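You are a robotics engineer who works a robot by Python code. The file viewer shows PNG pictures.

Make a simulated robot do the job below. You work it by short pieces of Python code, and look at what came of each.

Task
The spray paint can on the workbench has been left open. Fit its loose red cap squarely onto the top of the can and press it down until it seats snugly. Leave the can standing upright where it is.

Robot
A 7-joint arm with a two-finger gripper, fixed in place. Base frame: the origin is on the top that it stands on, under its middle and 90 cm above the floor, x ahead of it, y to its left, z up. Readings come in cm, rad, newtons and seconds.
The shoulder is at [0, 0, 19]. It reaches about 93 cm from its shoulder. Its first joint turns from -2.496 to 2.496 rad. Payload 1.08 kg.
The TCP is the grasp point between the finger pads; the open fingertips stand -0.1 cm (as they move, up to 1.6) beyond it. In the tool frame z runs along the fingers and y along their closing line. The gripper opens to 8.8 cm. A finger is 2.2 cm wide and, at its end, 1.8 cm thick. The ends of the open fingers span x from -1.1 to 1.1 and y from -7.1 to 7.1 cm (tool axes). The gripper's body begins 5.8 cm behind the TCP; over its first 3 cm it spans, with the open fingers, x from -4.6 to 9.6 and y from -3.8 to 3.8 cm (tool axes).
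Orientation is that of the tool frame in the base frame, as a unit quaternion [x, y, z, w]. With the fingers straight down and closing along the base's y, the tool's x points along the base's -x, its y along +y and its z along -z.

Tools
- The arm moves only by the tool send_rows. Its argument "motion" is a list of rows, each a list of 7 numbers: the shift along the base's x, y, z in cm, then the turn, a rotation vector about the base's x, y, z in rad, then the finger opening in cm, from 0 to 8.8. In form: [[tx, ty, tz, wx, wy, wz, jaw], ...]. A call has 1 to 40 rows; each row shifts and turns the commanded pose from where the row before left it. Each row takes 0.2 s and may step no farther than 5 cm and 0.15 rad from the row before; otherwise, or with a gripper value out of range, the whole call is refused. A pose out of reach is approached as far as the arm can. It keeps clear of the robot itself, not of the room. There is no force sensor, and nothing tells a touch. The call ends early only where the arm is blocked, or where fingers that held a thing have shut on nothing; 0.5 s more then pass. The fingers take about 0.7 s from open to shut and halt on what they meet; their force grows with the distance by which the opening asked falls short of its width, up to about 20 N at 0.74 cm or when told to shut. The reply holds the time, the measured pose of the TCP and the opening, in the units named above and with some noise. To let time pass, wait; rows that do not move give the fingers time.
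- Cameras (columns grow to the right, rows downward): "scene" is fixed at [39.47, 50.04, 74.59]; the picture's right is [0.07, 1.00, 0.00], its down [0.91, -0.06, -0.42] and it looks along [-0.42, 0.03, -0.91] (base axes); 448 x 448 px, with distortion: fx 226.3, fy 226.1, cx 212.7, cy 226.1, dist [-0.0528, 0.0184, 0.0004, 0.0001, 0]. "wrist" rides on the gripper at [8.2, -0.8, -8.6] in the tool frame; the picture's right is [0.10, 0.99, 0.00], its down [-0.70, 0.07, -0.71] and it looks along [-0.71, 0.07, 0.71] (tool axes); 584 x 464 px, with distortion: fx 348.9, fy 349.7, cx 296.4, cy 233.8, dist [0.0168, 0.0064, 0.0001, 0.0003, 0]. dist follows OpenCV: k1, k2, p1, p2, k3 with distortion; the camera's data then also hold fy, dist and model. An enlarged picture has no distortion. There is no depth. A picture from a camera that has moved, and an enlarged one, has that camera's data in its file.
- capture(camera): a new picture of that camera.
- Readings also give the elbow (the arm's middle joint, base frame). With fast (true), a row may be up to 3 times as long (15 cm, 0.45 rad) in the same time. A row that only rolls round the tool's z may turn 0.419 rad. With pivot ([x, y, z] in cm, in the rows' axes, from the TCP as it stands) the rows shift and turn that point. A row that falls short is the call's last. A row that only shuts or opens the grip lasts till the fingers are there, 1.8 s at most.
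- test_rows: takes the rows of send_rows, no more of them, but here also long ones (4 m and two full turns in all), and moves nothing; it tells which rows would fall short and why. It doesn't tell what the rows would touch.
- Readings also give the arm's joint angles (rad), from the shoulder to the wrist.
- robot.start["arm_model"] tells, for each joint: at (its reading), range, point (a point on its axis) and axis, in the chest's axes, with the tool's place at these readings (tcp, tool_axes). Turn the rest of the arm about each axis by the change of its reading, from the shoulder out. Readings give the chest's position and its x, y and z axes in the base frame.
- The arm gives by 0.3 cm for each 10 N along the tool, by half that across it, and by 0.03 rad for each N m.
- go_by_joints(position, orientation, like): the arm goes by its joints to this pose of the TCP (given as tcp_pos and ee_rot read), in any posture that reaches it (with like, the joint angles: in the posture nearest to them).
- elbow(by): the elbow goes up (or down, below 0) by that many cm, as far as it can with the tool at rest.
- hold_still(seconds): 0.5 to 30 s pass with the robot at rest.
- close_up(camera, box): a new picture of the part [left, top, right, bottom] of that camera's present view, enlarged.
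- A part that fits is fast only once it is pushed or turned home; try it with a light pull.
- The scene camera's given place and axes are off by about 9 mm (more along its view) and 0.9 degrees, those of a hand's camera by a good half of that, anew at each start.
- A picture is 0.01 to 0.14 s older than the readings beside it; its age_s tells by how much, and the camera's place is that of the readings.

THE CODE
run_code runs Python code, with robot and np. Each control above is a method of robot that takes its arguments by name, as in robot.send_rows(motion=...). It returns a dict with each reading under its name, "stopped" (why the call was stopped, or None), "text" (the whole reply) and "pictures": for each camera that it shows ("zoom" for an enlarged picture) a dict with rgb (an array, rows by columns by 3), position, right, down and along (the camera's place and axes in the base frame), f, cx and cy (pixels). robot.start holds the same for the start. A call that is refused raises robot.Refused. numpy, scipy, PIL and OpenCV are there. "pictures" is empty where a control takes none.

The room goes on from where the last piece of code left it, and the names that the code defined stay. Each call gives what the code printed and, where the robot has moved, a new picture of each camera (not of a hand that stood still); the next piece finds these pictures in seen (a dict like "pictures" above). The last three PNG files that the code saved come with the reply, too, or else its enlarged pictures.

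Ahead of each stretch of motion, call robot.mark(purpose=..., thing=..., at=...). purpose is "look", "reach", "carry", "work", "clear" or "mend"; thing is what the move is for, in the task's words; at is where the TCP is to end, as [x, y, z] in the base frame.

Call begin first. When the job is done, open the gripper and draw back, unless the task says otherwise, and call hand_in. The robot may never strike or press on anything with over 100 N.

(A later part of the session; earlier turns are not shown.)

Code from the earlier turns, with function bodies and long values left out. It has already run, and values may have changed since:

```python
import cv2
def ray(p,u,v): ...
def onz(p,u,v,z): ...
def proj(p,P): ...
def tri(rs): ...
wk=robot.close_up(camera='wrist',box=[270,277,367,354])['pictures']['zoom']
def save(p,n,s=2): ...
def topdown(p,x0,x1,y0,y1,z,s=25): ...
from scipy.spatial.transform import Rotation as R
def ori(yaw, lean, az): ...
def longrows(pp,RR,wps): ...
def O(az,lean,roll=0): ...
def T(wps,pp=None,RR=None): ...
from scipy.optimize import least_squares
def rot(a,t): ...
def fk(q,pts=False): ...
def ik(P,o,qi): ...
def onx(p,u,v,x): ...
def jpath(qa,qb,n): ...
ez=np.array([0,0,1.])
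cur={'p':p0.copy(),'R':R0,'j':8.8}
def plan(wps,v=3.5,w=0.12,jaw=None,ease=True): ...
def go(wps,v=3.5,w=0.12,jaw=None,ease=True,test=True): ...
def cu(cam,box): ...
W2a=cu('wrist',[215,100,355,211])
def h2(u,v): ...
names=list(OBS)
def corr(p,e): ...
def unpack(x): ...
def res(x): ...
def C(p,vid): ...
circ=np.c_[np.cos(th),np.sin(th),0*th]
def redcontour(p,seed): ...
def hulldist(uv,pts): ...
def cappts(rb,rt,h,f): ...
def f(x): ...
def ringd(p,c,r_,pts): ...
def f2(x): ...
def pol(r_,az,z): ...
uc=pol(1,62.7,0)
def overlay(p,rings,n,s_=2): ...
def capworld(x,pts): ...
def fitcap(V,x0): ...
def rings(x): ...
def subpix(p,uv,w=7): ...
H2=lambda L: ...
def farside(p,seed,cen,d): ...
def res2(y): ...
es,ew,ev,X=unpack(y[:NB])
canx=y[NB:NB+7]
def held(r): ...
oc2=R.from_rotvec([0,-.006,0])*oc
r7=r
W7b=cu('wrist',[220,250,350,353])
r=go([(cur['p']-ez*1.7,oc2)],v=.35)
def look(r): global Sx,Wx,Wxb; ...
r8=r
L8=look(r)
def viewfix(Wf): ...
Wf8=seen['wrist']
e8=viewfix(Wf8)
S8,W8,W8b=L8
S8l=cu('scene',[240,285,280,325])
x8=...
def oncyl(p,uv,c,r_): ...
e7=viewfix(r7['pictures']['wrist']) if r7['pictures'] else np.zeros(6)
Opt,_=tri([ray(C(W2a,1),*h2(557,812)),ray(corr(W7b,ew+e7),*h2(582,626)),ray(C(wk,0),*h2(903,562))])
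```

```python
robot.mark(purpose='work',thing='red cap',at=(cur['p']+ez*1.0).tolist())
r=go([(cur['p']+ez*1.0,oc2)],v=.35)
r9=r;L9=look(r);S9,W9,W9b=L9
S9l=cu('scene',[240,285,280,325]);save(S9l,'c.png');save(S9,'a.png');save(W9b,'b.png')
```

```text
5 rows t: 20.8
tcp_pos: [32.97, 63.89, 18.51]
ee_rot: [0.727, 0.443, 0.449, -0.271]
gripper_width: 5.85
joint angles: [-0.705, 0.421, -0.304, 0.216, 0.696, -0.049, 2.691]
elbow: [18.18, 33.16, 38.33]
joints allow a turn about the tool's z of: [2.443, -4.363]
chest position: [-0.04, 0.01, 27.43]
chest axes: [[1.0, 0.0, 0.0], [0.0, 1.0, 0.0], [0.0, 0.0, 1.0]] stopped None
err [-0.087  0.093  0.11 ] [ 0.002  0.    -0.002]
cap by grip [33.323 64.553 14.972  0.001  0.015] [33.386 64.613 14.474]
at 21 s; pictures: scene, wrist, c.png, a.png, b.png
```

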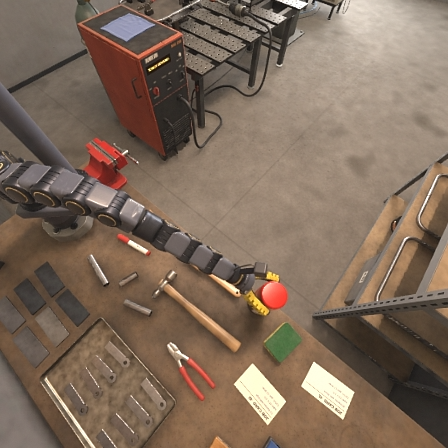

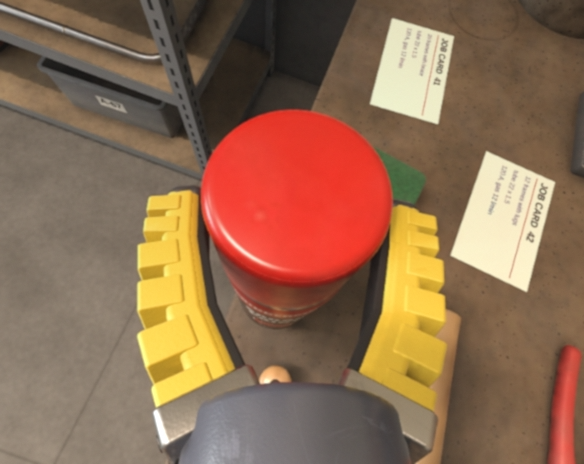

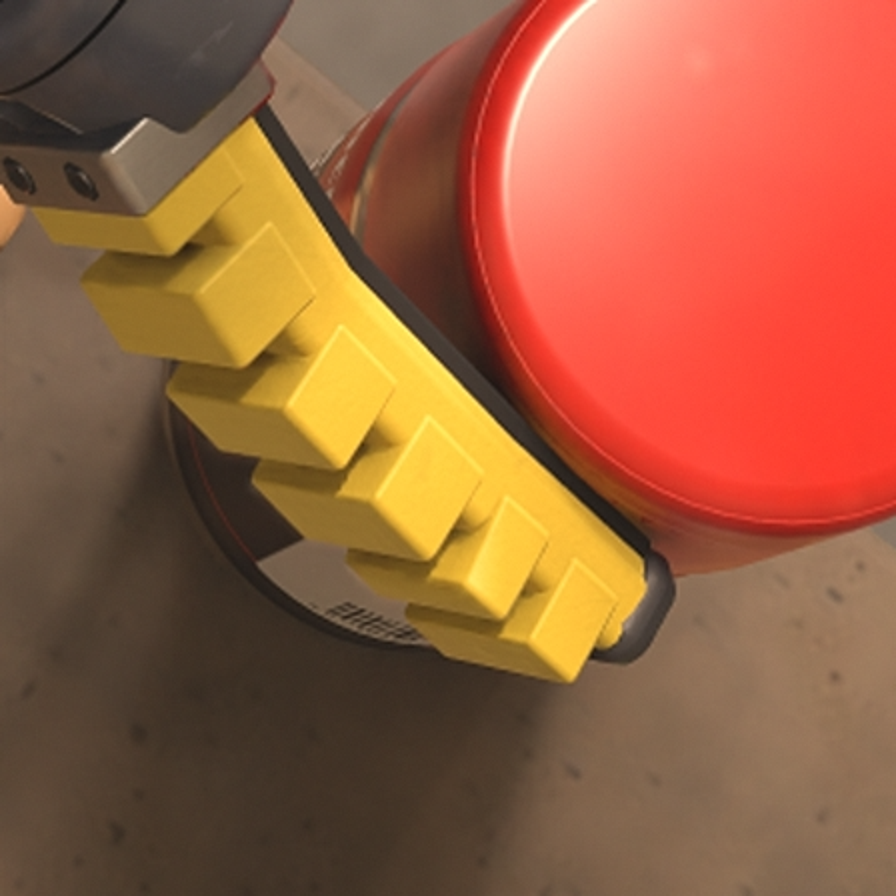

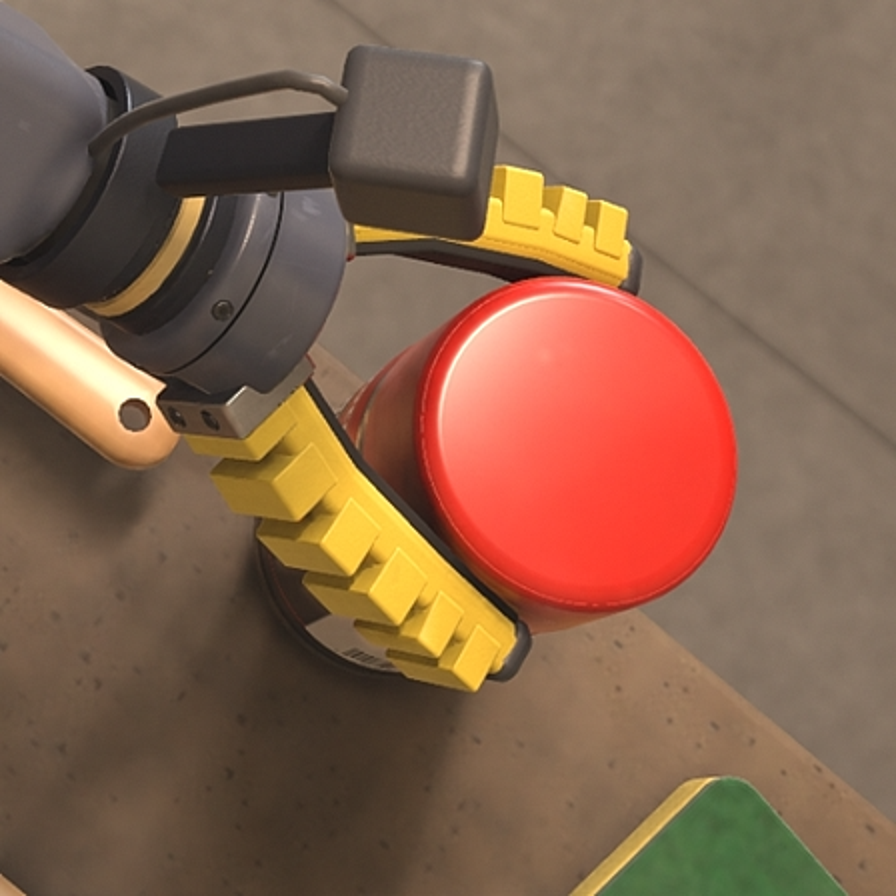

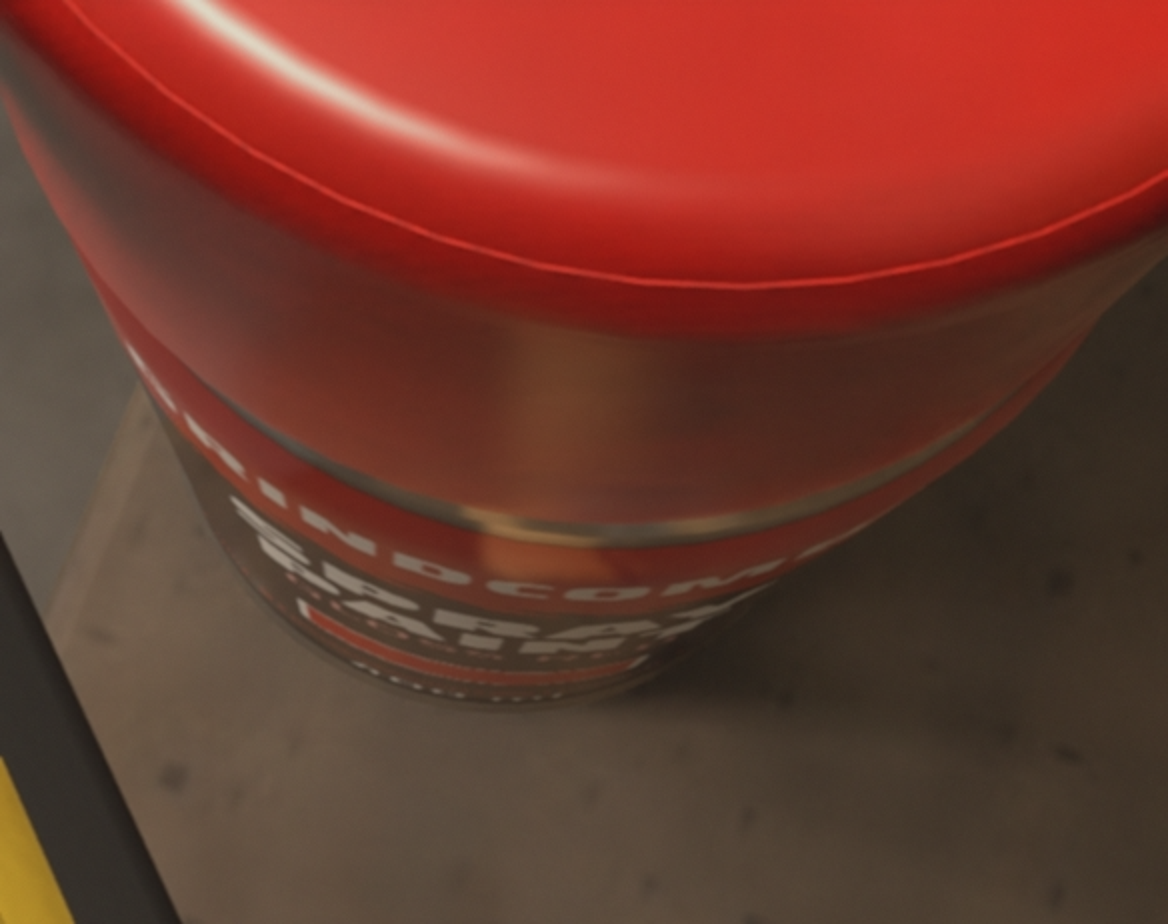

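```python
Wf9=seen['wrist'];e9=viewfix(Wf9)
x9=fitcap([(C(S9,'S'),farside(S9,(650,500),(577,443),(1,.3))),(C(S9l,'S'),H2([(364,240),(372,195),(393,140),(430,87),(480,40),(700,573),(770,555)])),
  (corr(W9,ew+e9),farside(W9,(600,400),(575,350),(0,-1))),(corr(W9b,ew+e9),H2([(20,140),(95,268),(170,352),(250,414),(350,468),(480,511),(600,524),(700,518),(800,497),(900,459),(1000,402)]))],x8+[0,0,.6,0,0])
cw=corr(W9b,ew+e9)
ps=H2([(200,385),(270,443),(350,488),(450,526),(550,545),(650,546),(750,531),(850,497),(950,443)]);pb=H2([(400,693),(500,711),(600,698)])
so=least_squares(lambda c:np.r_[hulldist(proj(cw,circ*canx[3]+[*c,canx[2]]),ps),hulldist(proj(cw,circ*canx[6]+[*c,.2]),pb)],canx[:2]);print('can now',so.x,so.fun)
overlay(C(S9l,'S'),rings(x9),'a.png');overlay(cw,rings(x9),'b.png')
# dome profile from the first side view
overlay(C(wk,0),[(circ*rr+[*canx[:2],zz],col) for rr,zz,col in ((3.13,14.47,(0,255,0)),(2.9,15.05,(0,255,255)))],'c.png')
```

```text
view 7 [ 0.059  0.018  0.024 -0.001  0.001  0.003] 3.0277972278123
cap bottom [33.329 64.662 15.438] tilt deg [-2.257  1.295] top [33.444 64.863 20.523] 0.5465483552638801
can now [33.384 64.603] [-0.272  0.425 -0.116  0.102  0.121 -0.407 -0.467 -0.618  0.322 -0.381
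  0.752  1.287]
at 21 s; pictures: a.png, b.png, c.png
```

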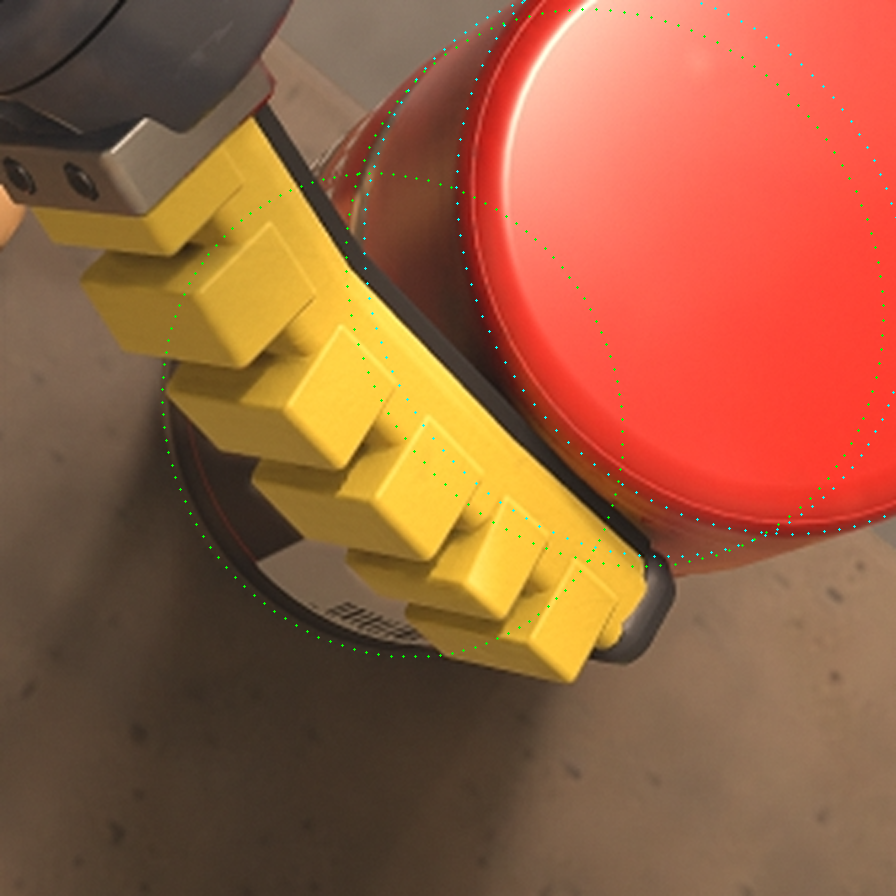

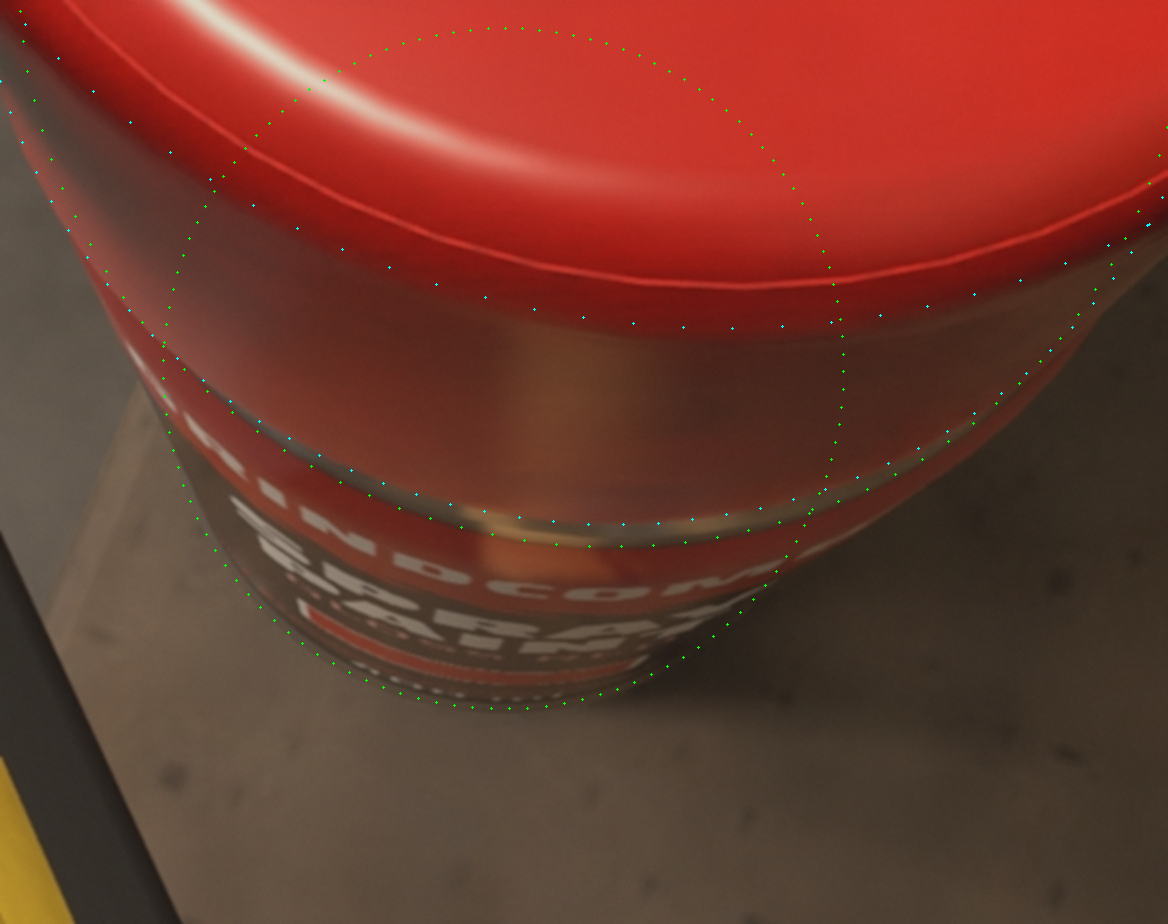

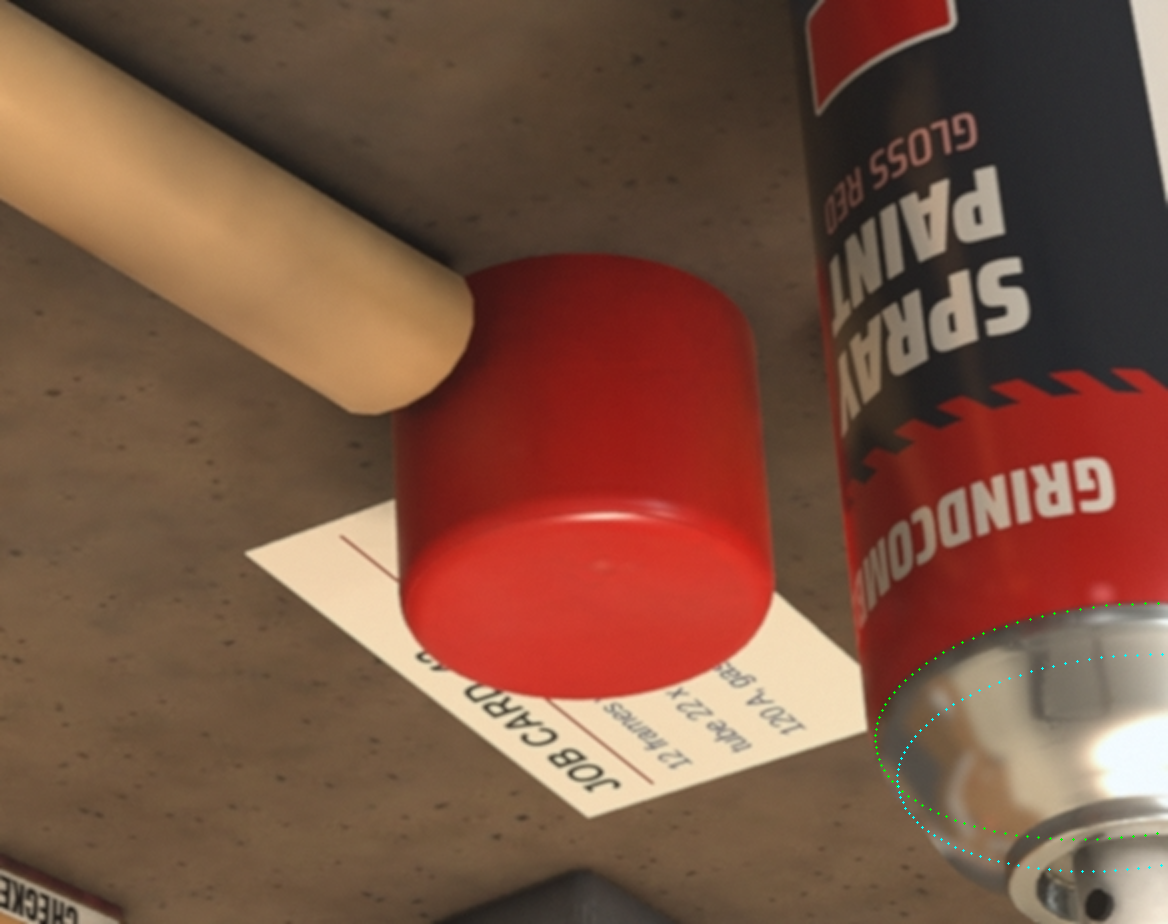

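```python
R9=R.from_quat(r9['ee_rot']);off=R9.inv().apply(x9[:3]-r9['tcp_pos']);axl=R9.inv().apply(R.from_rotvec([*x9[3:],0]).apply(ez))
dR=R.from_rotvec(np.radians([2.1,-0.9,0]));oc3=dR*oc2
v_=x9[:3]-np.array(r9['tcp_pos'])
def cmd_for(b): return base+(np.array(b)-x9[:3])+v_-dR.apply(v_)
base=cur['p'].copy()
tgt=np.array([33.38,64.58,14.72])
robot.mark(purpose='mend',thing='red cap',at=cmd_for(tgt).tolist())
rows=plan([(cmd_for(tgt+ez*3.0),oc3)],v=1.0)
sv=dict(cur);cur['p']=cmd_for(tgt+ez*3.0);cur['R']=oc3
for dz in (.4,.7,.7,.5,.3,.2,.2): rows.append([0,0,-dz,0,0,0,cur['j']])
print(robot.test_rows(motion=rows)['text'])
r=robot.send_rows(motion=rows);cur['p']=cmd_for(tgt);print(r['text'],np.array(r['tcp_pos'])-cur['p'])
r10=r;L10=look(r);S10l=cu('scene',[240,285,280,325]);overlay(C(S10l,'S'),rings(held(r)),'c.png')
```

```text
every row is in reach
t: 23.5
tcp_pos: [33.01, 63.65, 17.92]
ee_rot: [0.717, 0.437, 0.465, -0.28]
gripper_width: 5.85
joint angles: [-0.614, 0.431, -0.368, 0.209, 0.705, -0.072, 2.714]
elbow: [18.31, 32.41, 36.81]
joints allow a turn about the tool's z of: [2.269, -6.109]
chest position: [-0.04, 0.01, 27.43]
chest axes: [[1.0, 0.0, 0.0], [0.0, 1.0, 0.0001], [0.0, -0.0001, 1.0]] [-0.05   0.047  0.275]
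cap by grip [33.433 64.539 14.888 -0.001  0.002] [33.386 64.613 14.474]
at 24 s; pictures: scene, wrist, a.png, b.png, c.png
```

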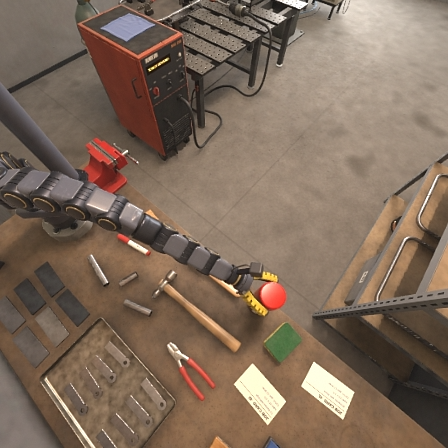

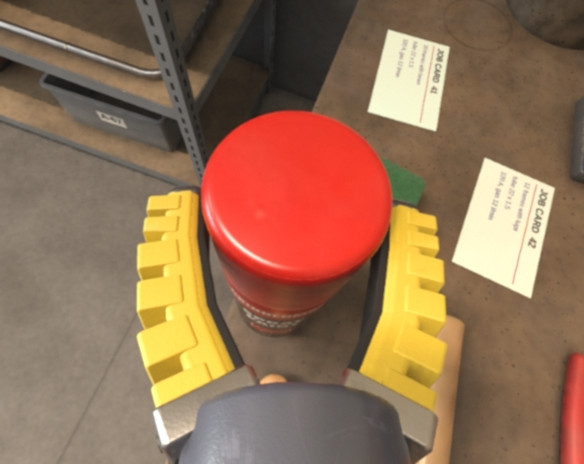

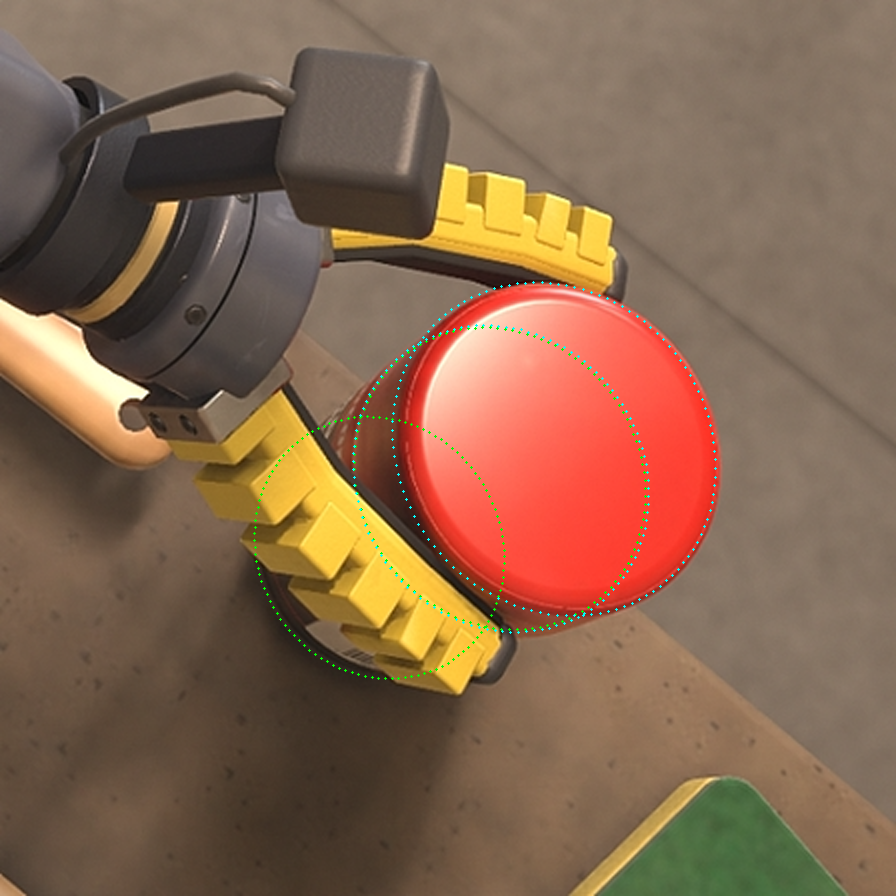

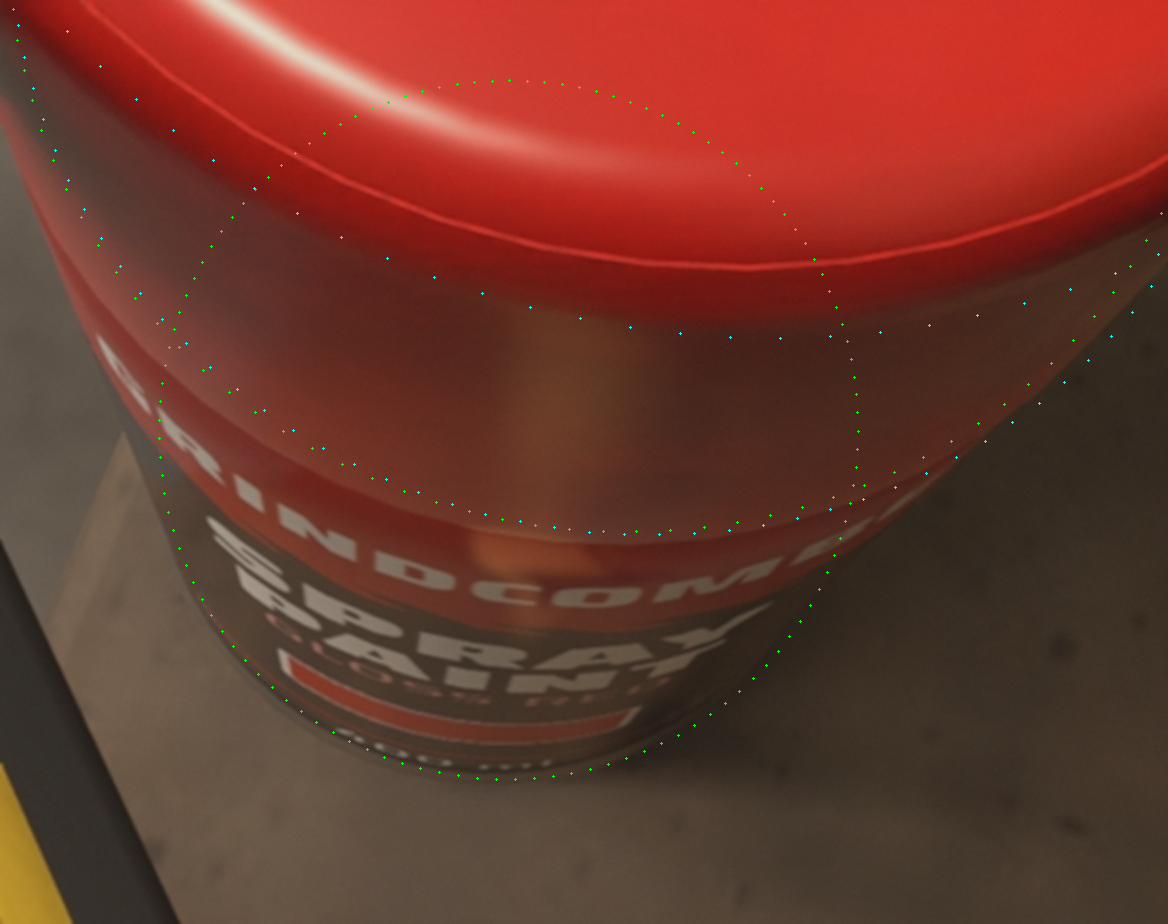

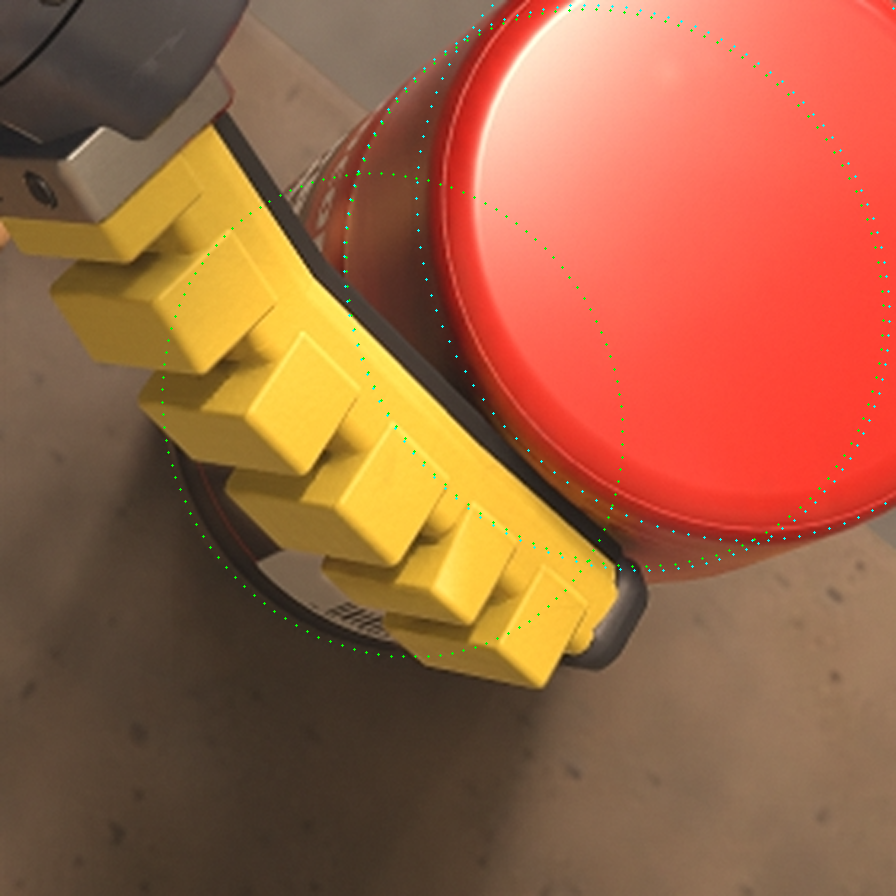

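```python
can0=np.array([33.385,64.605,0])
op=O(62.7,57)
Pp=can0-uc*0.25+ez*22.4
robot.mark(purpose='reach',thing='top of the red cap',at=(can0-uc*0.25+ez*21.3).tolist())
rows=[[0,0,0,0,0,0,7.6]]+plan([(Pp,op)],v=1.6,jaw=7.6)+[[0,0,0,0,0,0,0.0]]
print(robot.test_rows(motion=rows)['text'])
r=robot.send_rows(motion=rows);cur.update(p=Pp,R=op,j=0.0);print(r['text'],np.array(r['tcp_pos'])-cur['p'],r['stopped'])
r11=r;S11=cu('scene',[226,258,300,332]);W11=cu('wrist',[120,130,480,416]);save(S11,'a.png');save(W11,'b.png')
```

```text
every row is in reach
t: 26.5
tcp_pos: [33.18, 64.64, 22.48]
ee_rot: [0.749, 0.458, 0.408, -0.25]
gripper_width: 0.0
joint angles: [-1.264, 0.398, 0.127, 0.201, 0.07, 0.045, 2.957]
elbow: [17.33, 34.32, 41.93]
joints allow a turn about the tool's z of: [0.0, -6.283]
chest position: [-0.04, 0.01, 27.43]
chest axes: [[1.0, 0.0, 0.0], [0.0, 1.0, 0.0], [0.0, 0.0, 1.0]] [-0.09   0.257  0.08 ] None
at 26 s; pictures: scene, wrist, a.png, b.png
```

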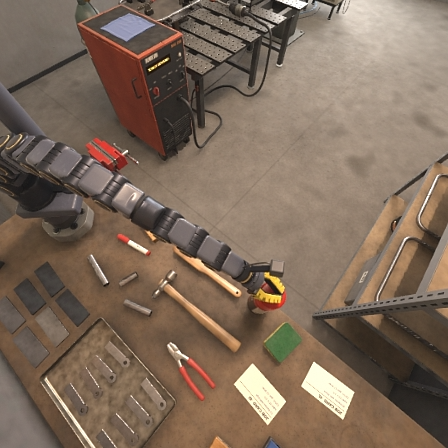

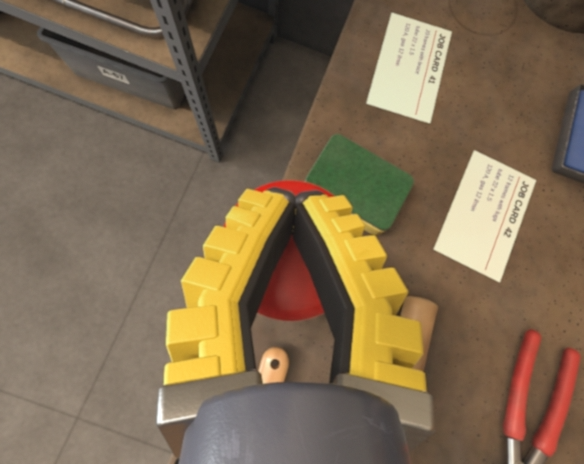

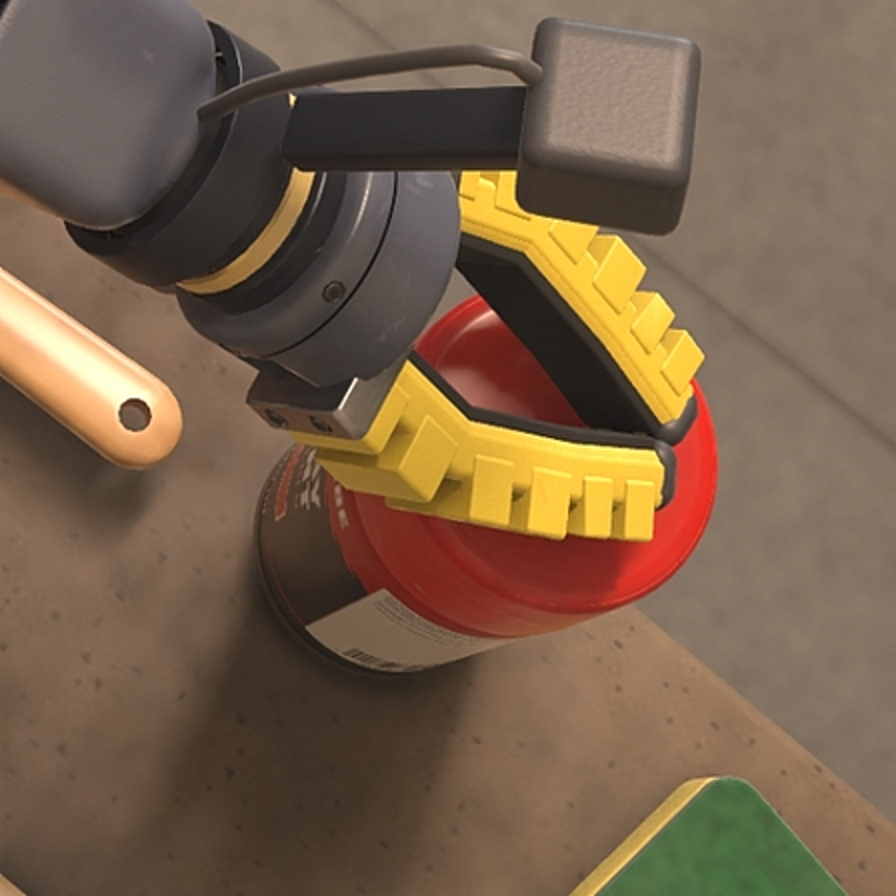

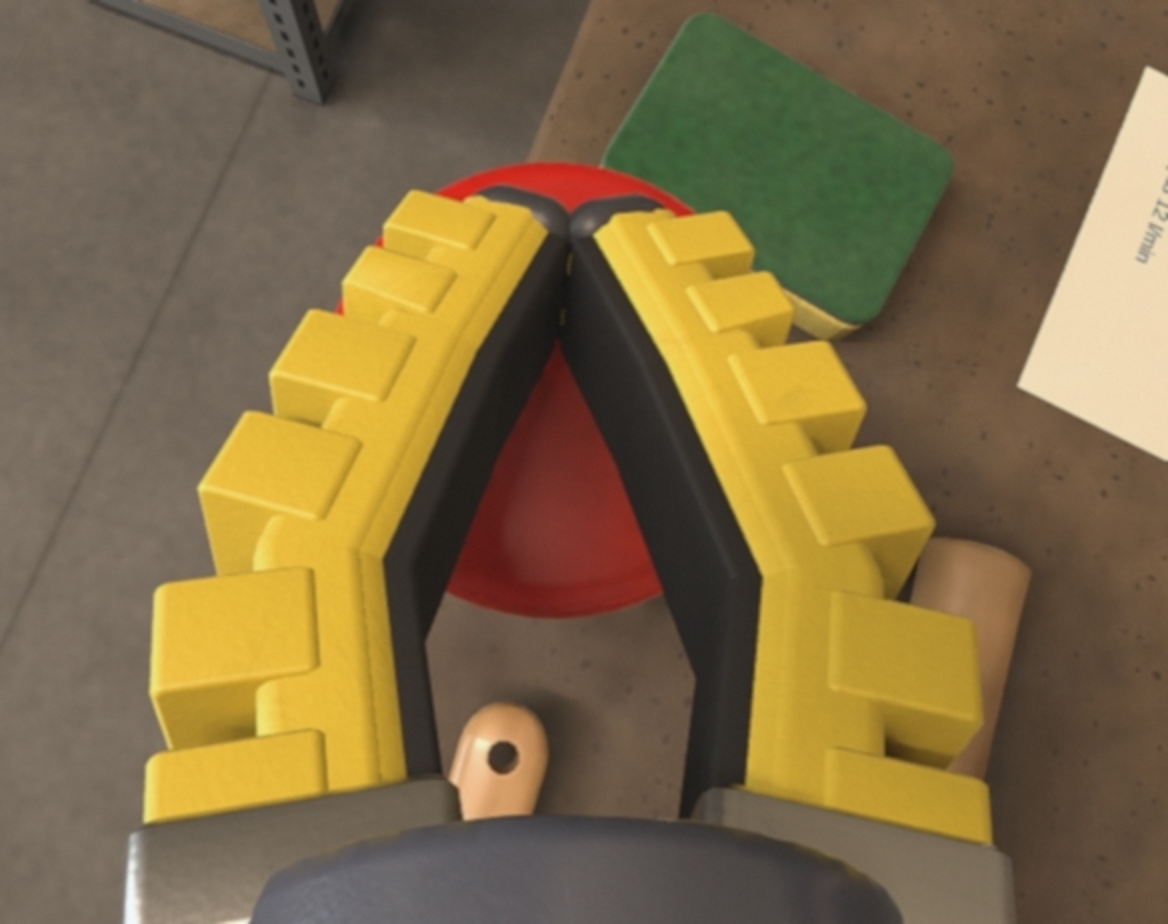

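```python
e11=viewfix(seen['wrist']);c11=corr(W11,ew+e11);R11=R.from_quat(r11['ee_rot'])
for n,a,b in (('meet',(658,437),(569,236)),('Rblk outer top',(655,512),(730,211)),('Rblk inner top',(654,481),(648,223)),('Lblk outer',(705,356),(411,191))):
    P,_=tri([ray(C(S11,'S'),*h2(*a)),ray(c11,*h2(*b))]);print(n,P,_,R11.inv().apply(P-r11['tcp_pos']))
x11=fitcap([(C(S11,'S'),H2([(706,400),(717,450),(711,505),(685,560),(640,598),(570,623),(500,637),(450,630),(400,598),(368,550),(440,322),(470,299)])),(c11,H2([(450,185),(500,168),(550,162),(600,168),(660,190),(690,212),(340,308),(480,607),(550,618),(620,611)]))],[33.38,64.6,14.85,0,0])
S11l=cu('scene',[244,281,292,321]);save(S11l,'a.png')
```

```text
view 7 [ 0.011  0.035 -0.05  -0.001  0.001 -0.   ] 2.8839450058878873
meet [33.818 65.628 22.837] [np.float64(0.028614464510153165), np.float64(0.02861446451017577)] [0.934 0.118 0.79 ]
Rblk outer top [35.238 64.96  23.958] [np.float64(0.04494346058455064), np.float64(0.04494346058455973)] [1.905 1.686 0.225]
Rblk inner top [34.624 65.337 23.104] [np.float64(0.011113598406767837), np.float64(0.011113598406779474)] [1.217 0.968 0.735]
Lblk outer [32.415 66.818 22.783] [np.float64(0.033362001742268714), np.float64(0.033362001742245004)] [ 1.116 -1.673  1.173]
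cap bottom [33.54  64.324 14.887] tilt deg [-3.509 -1.563] top [33.401 64.636 19.965] 0.28919058861424674
at 26 s; pictures: a.png
```

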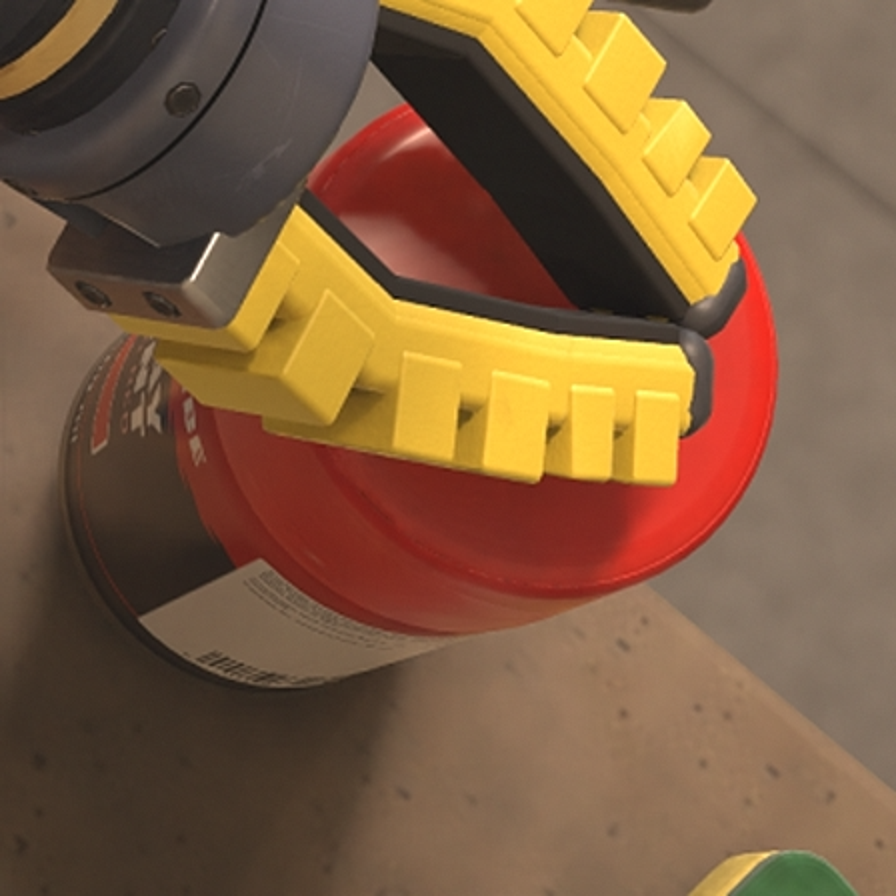

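```python
def enh(p,n,rg=None):
    q=dict(p);lab=cv2.cvtColor(p['rgb'],cv2.COLOR_RGB2LAB);g_=p['rgb'][...,1].astype(float);r_=p['rgb'][...,0].astype(float)
    q['rgb']=np.dstack([np.clip((r_-90)*2,0,255),np.clip((g_-20)*5,0,255),np.clip((g_-20)*5,0,255)]).astype(np.uint8)
    overlay(q,rg or [],n)
def avg(cam,box,n=4):
    L=[cu(cam,box) for _ in range(n)];q=dict(L[0]);q['rgb']=np.mean([a['rgb'] for a in L],0).astype(np.uint8);return q
S11l=avg('scene',[244,281,292,321])
enh(C(S11l,'S'),'a.png');enh(C(S11l,'S'),'b.png',rings(np.array([33.39,64.61,14.87,0,0])))
```

```text
at 26 s; pictures: a.png, b.png
```

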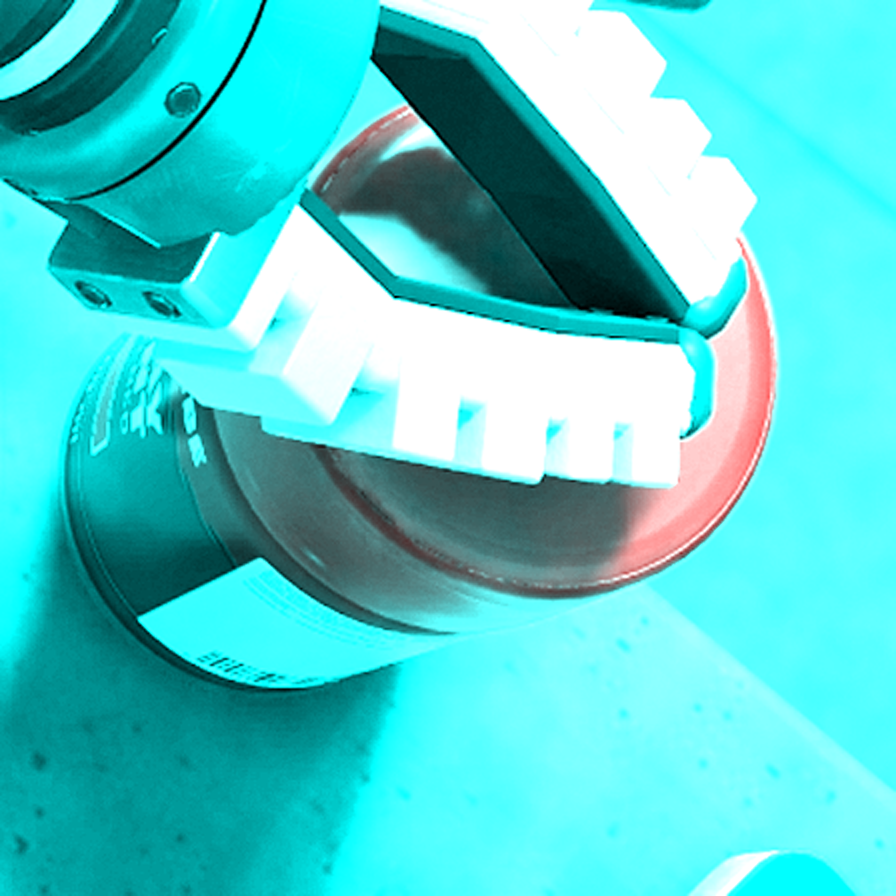

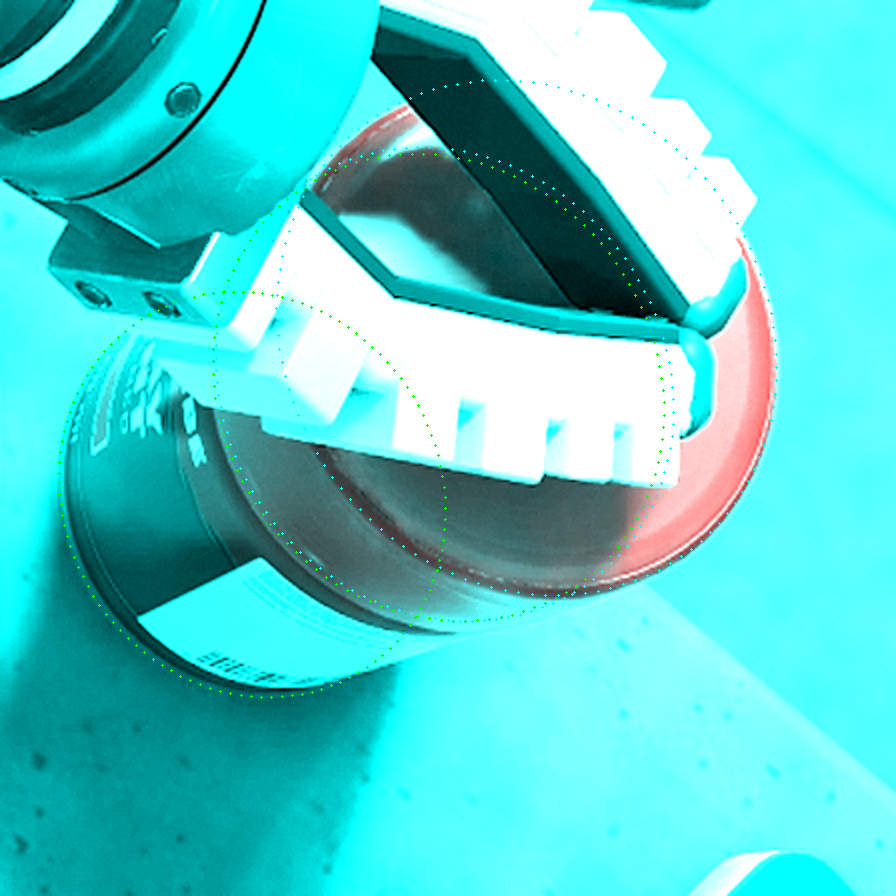

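```python
Pq=cur['p']+[.05,-.5,0]
robot.mark(purpose='work',thing='red cap',at=[Pq[0],Pq[1],21.0])
r=go([(Pq-ez*.7,op),(Pq-ez*1.75,op)],v=.35)
r12=r;S12l=avg('scene',[244,281,292,321]);W12=cu('wrist',[120,130,480,416]);save(S12l,'a.png');save(W12,'b.png')
```

```text
8 rows t: 28.4
tcp_pos: [33.25, 64.02, 21.47]
ee_rot: [0.747, 0.455, 0.414, -0.251]
gripper_width: 0.0
joint angles: [-1.299, 0.398, 0.161, 0.213, 0.258, 0.024, 2.735]
elbow: [17.19, 34.15, 41.5]
joints allow a turn about the tool's z of: [0.0, -6.283]
chest position: [-0.04, 0.01, 27.43]
chest axes: [[1.0, 0.0, 0.0001], [0.0, 1.0, 0.0002], [-0.0001, -0.0002, 1.0]] stopped None
err [-0.07   0.137  0.82 ] [ 0.014 -0.009 -0.001]
at 28 s; pictures: scene, wrist, a.png, b.png
```

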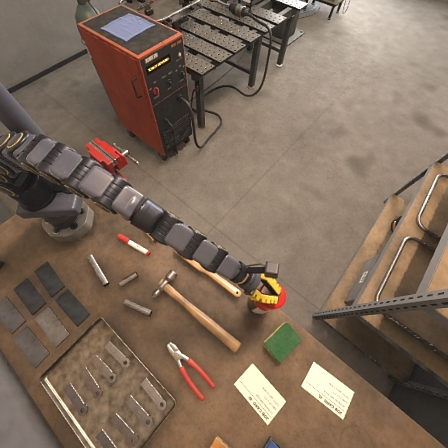

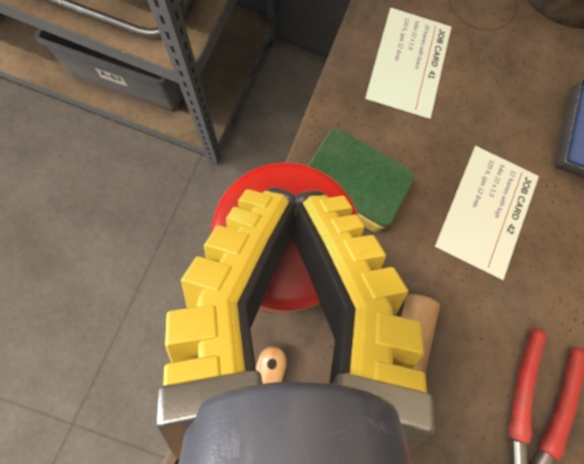

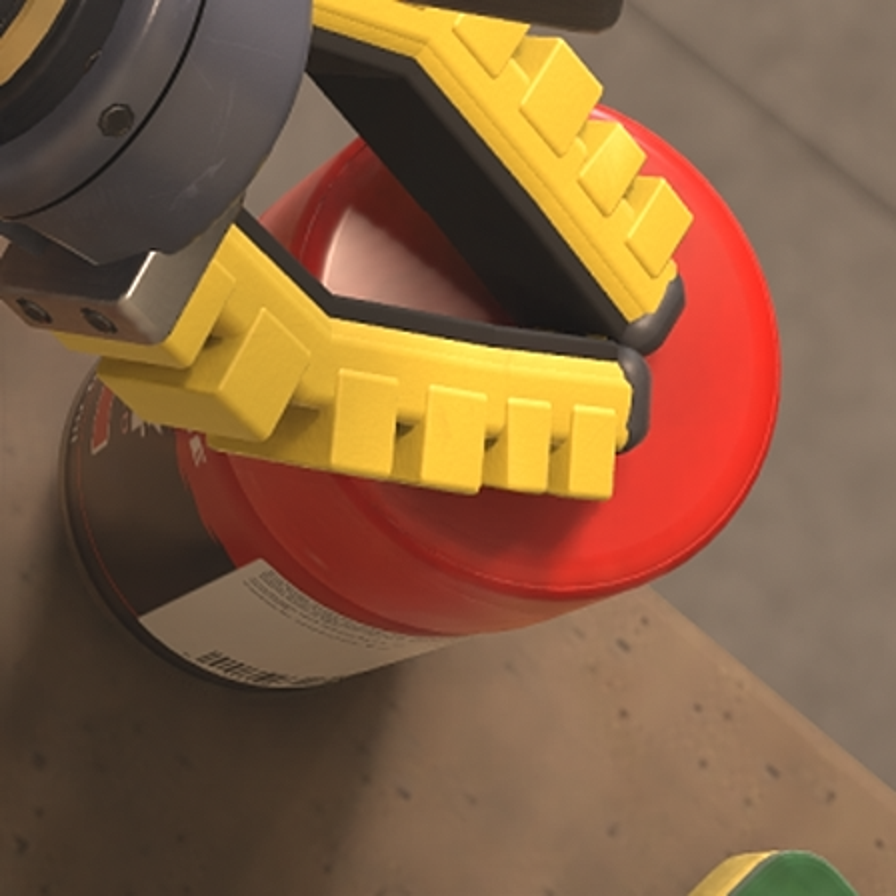

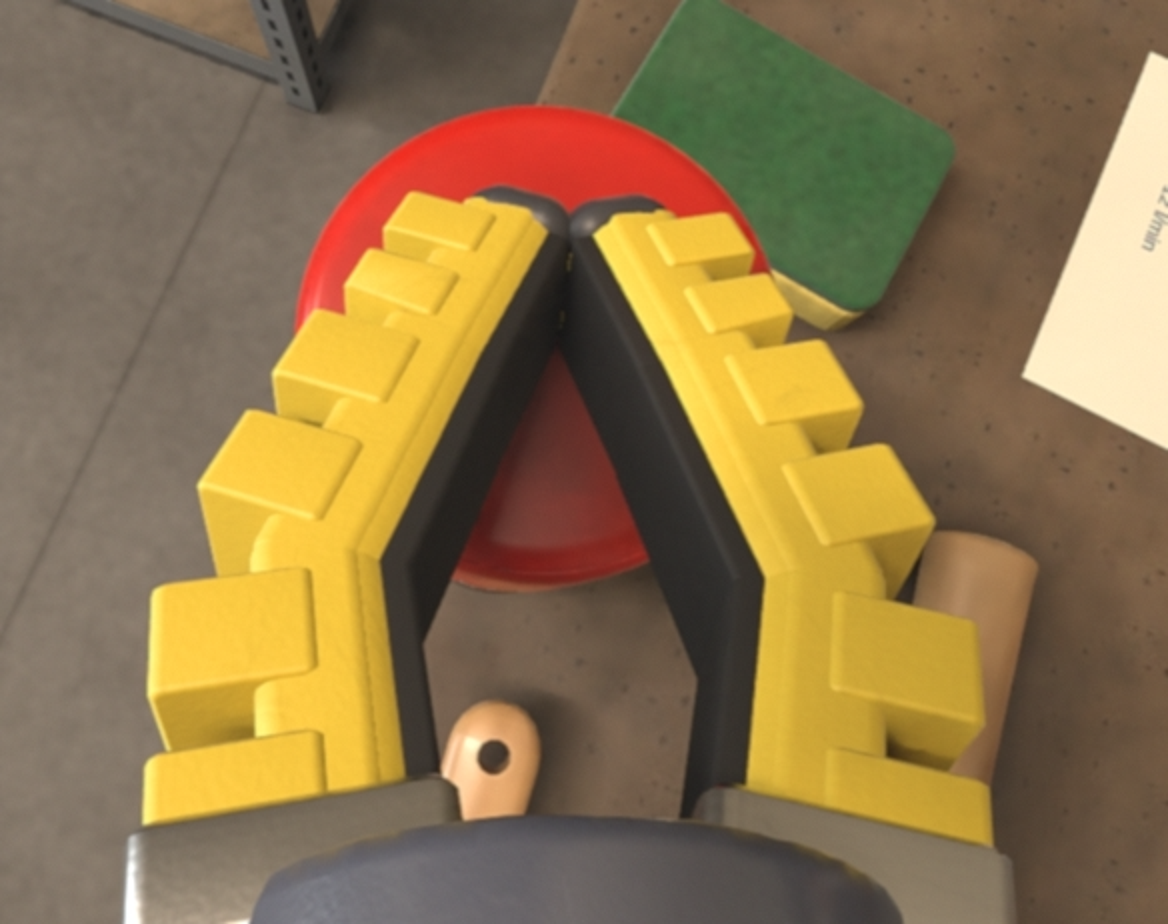

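```python
r=go([(cur['p']+[0,0,-.4],op)],v=.15,ease=False)
r13=r;S13l=avg('scene',[244,281,292,321]);W13=cu('wrist',[120,130,480,416]);save(S13l,'a.png');save(W13,'b.png')
for rr in (r7,r8,r9,r10,r11,r12,r13):
    p,M=fk(np.array(rr['joint angles']));print(p-rr['tcp_pos'],(R.from_matrix(M)*R.from_quat(rr['ee_rot']).inv()).as_rotvec())
```

```text
3 rows t: 29.1
tcp_pos: [33.32, 64.16, 21.32]
ee_rot: [0.746, 0.455, 0.415, -0.253]
gripper_width: 0.0
joint angles: [-1.272, 0.398, 0.141, 0.218, 0.304, 0.019, 2.705]
elbow: [17.08, 34.05, 41.47]
joints allow a turn about the tool's z of: [0.0, -6.283]
chest position: [-0.04, -0.0, 27.43]
chest axes: [[1.0, 0.0, 0.0002], [0.0, 1.0, 0.0003], [-0.0002, -0.0003, 1.0]] stopped None
err [-0.     0.277  1.07 ] [ 0.018 -0.009  0.001]
[ 0.05   0.011 -0.063] [ 0.004 -0.002 -0.   ]
[ 0.111 -0.175 -0.003] [ 0.001 -0.001 -0.002]
[-0.125  0.084 -0.135] [-0.    -0.     0.004]
[ 0.003  0.087 -0.062] [ 0.003  0.    -0.   ]
[-0.04   0.027  0.077] [ 0.003 -0.002 -0.001]
[0.094 0.083 0.02 ] [ 0.004 -0.    -0.   ]
[-0.033 -0.143 -0.178] [-0.002  0.    -0.001]
at 29 s; pictures: scene, wrist, a.png, b.png
```

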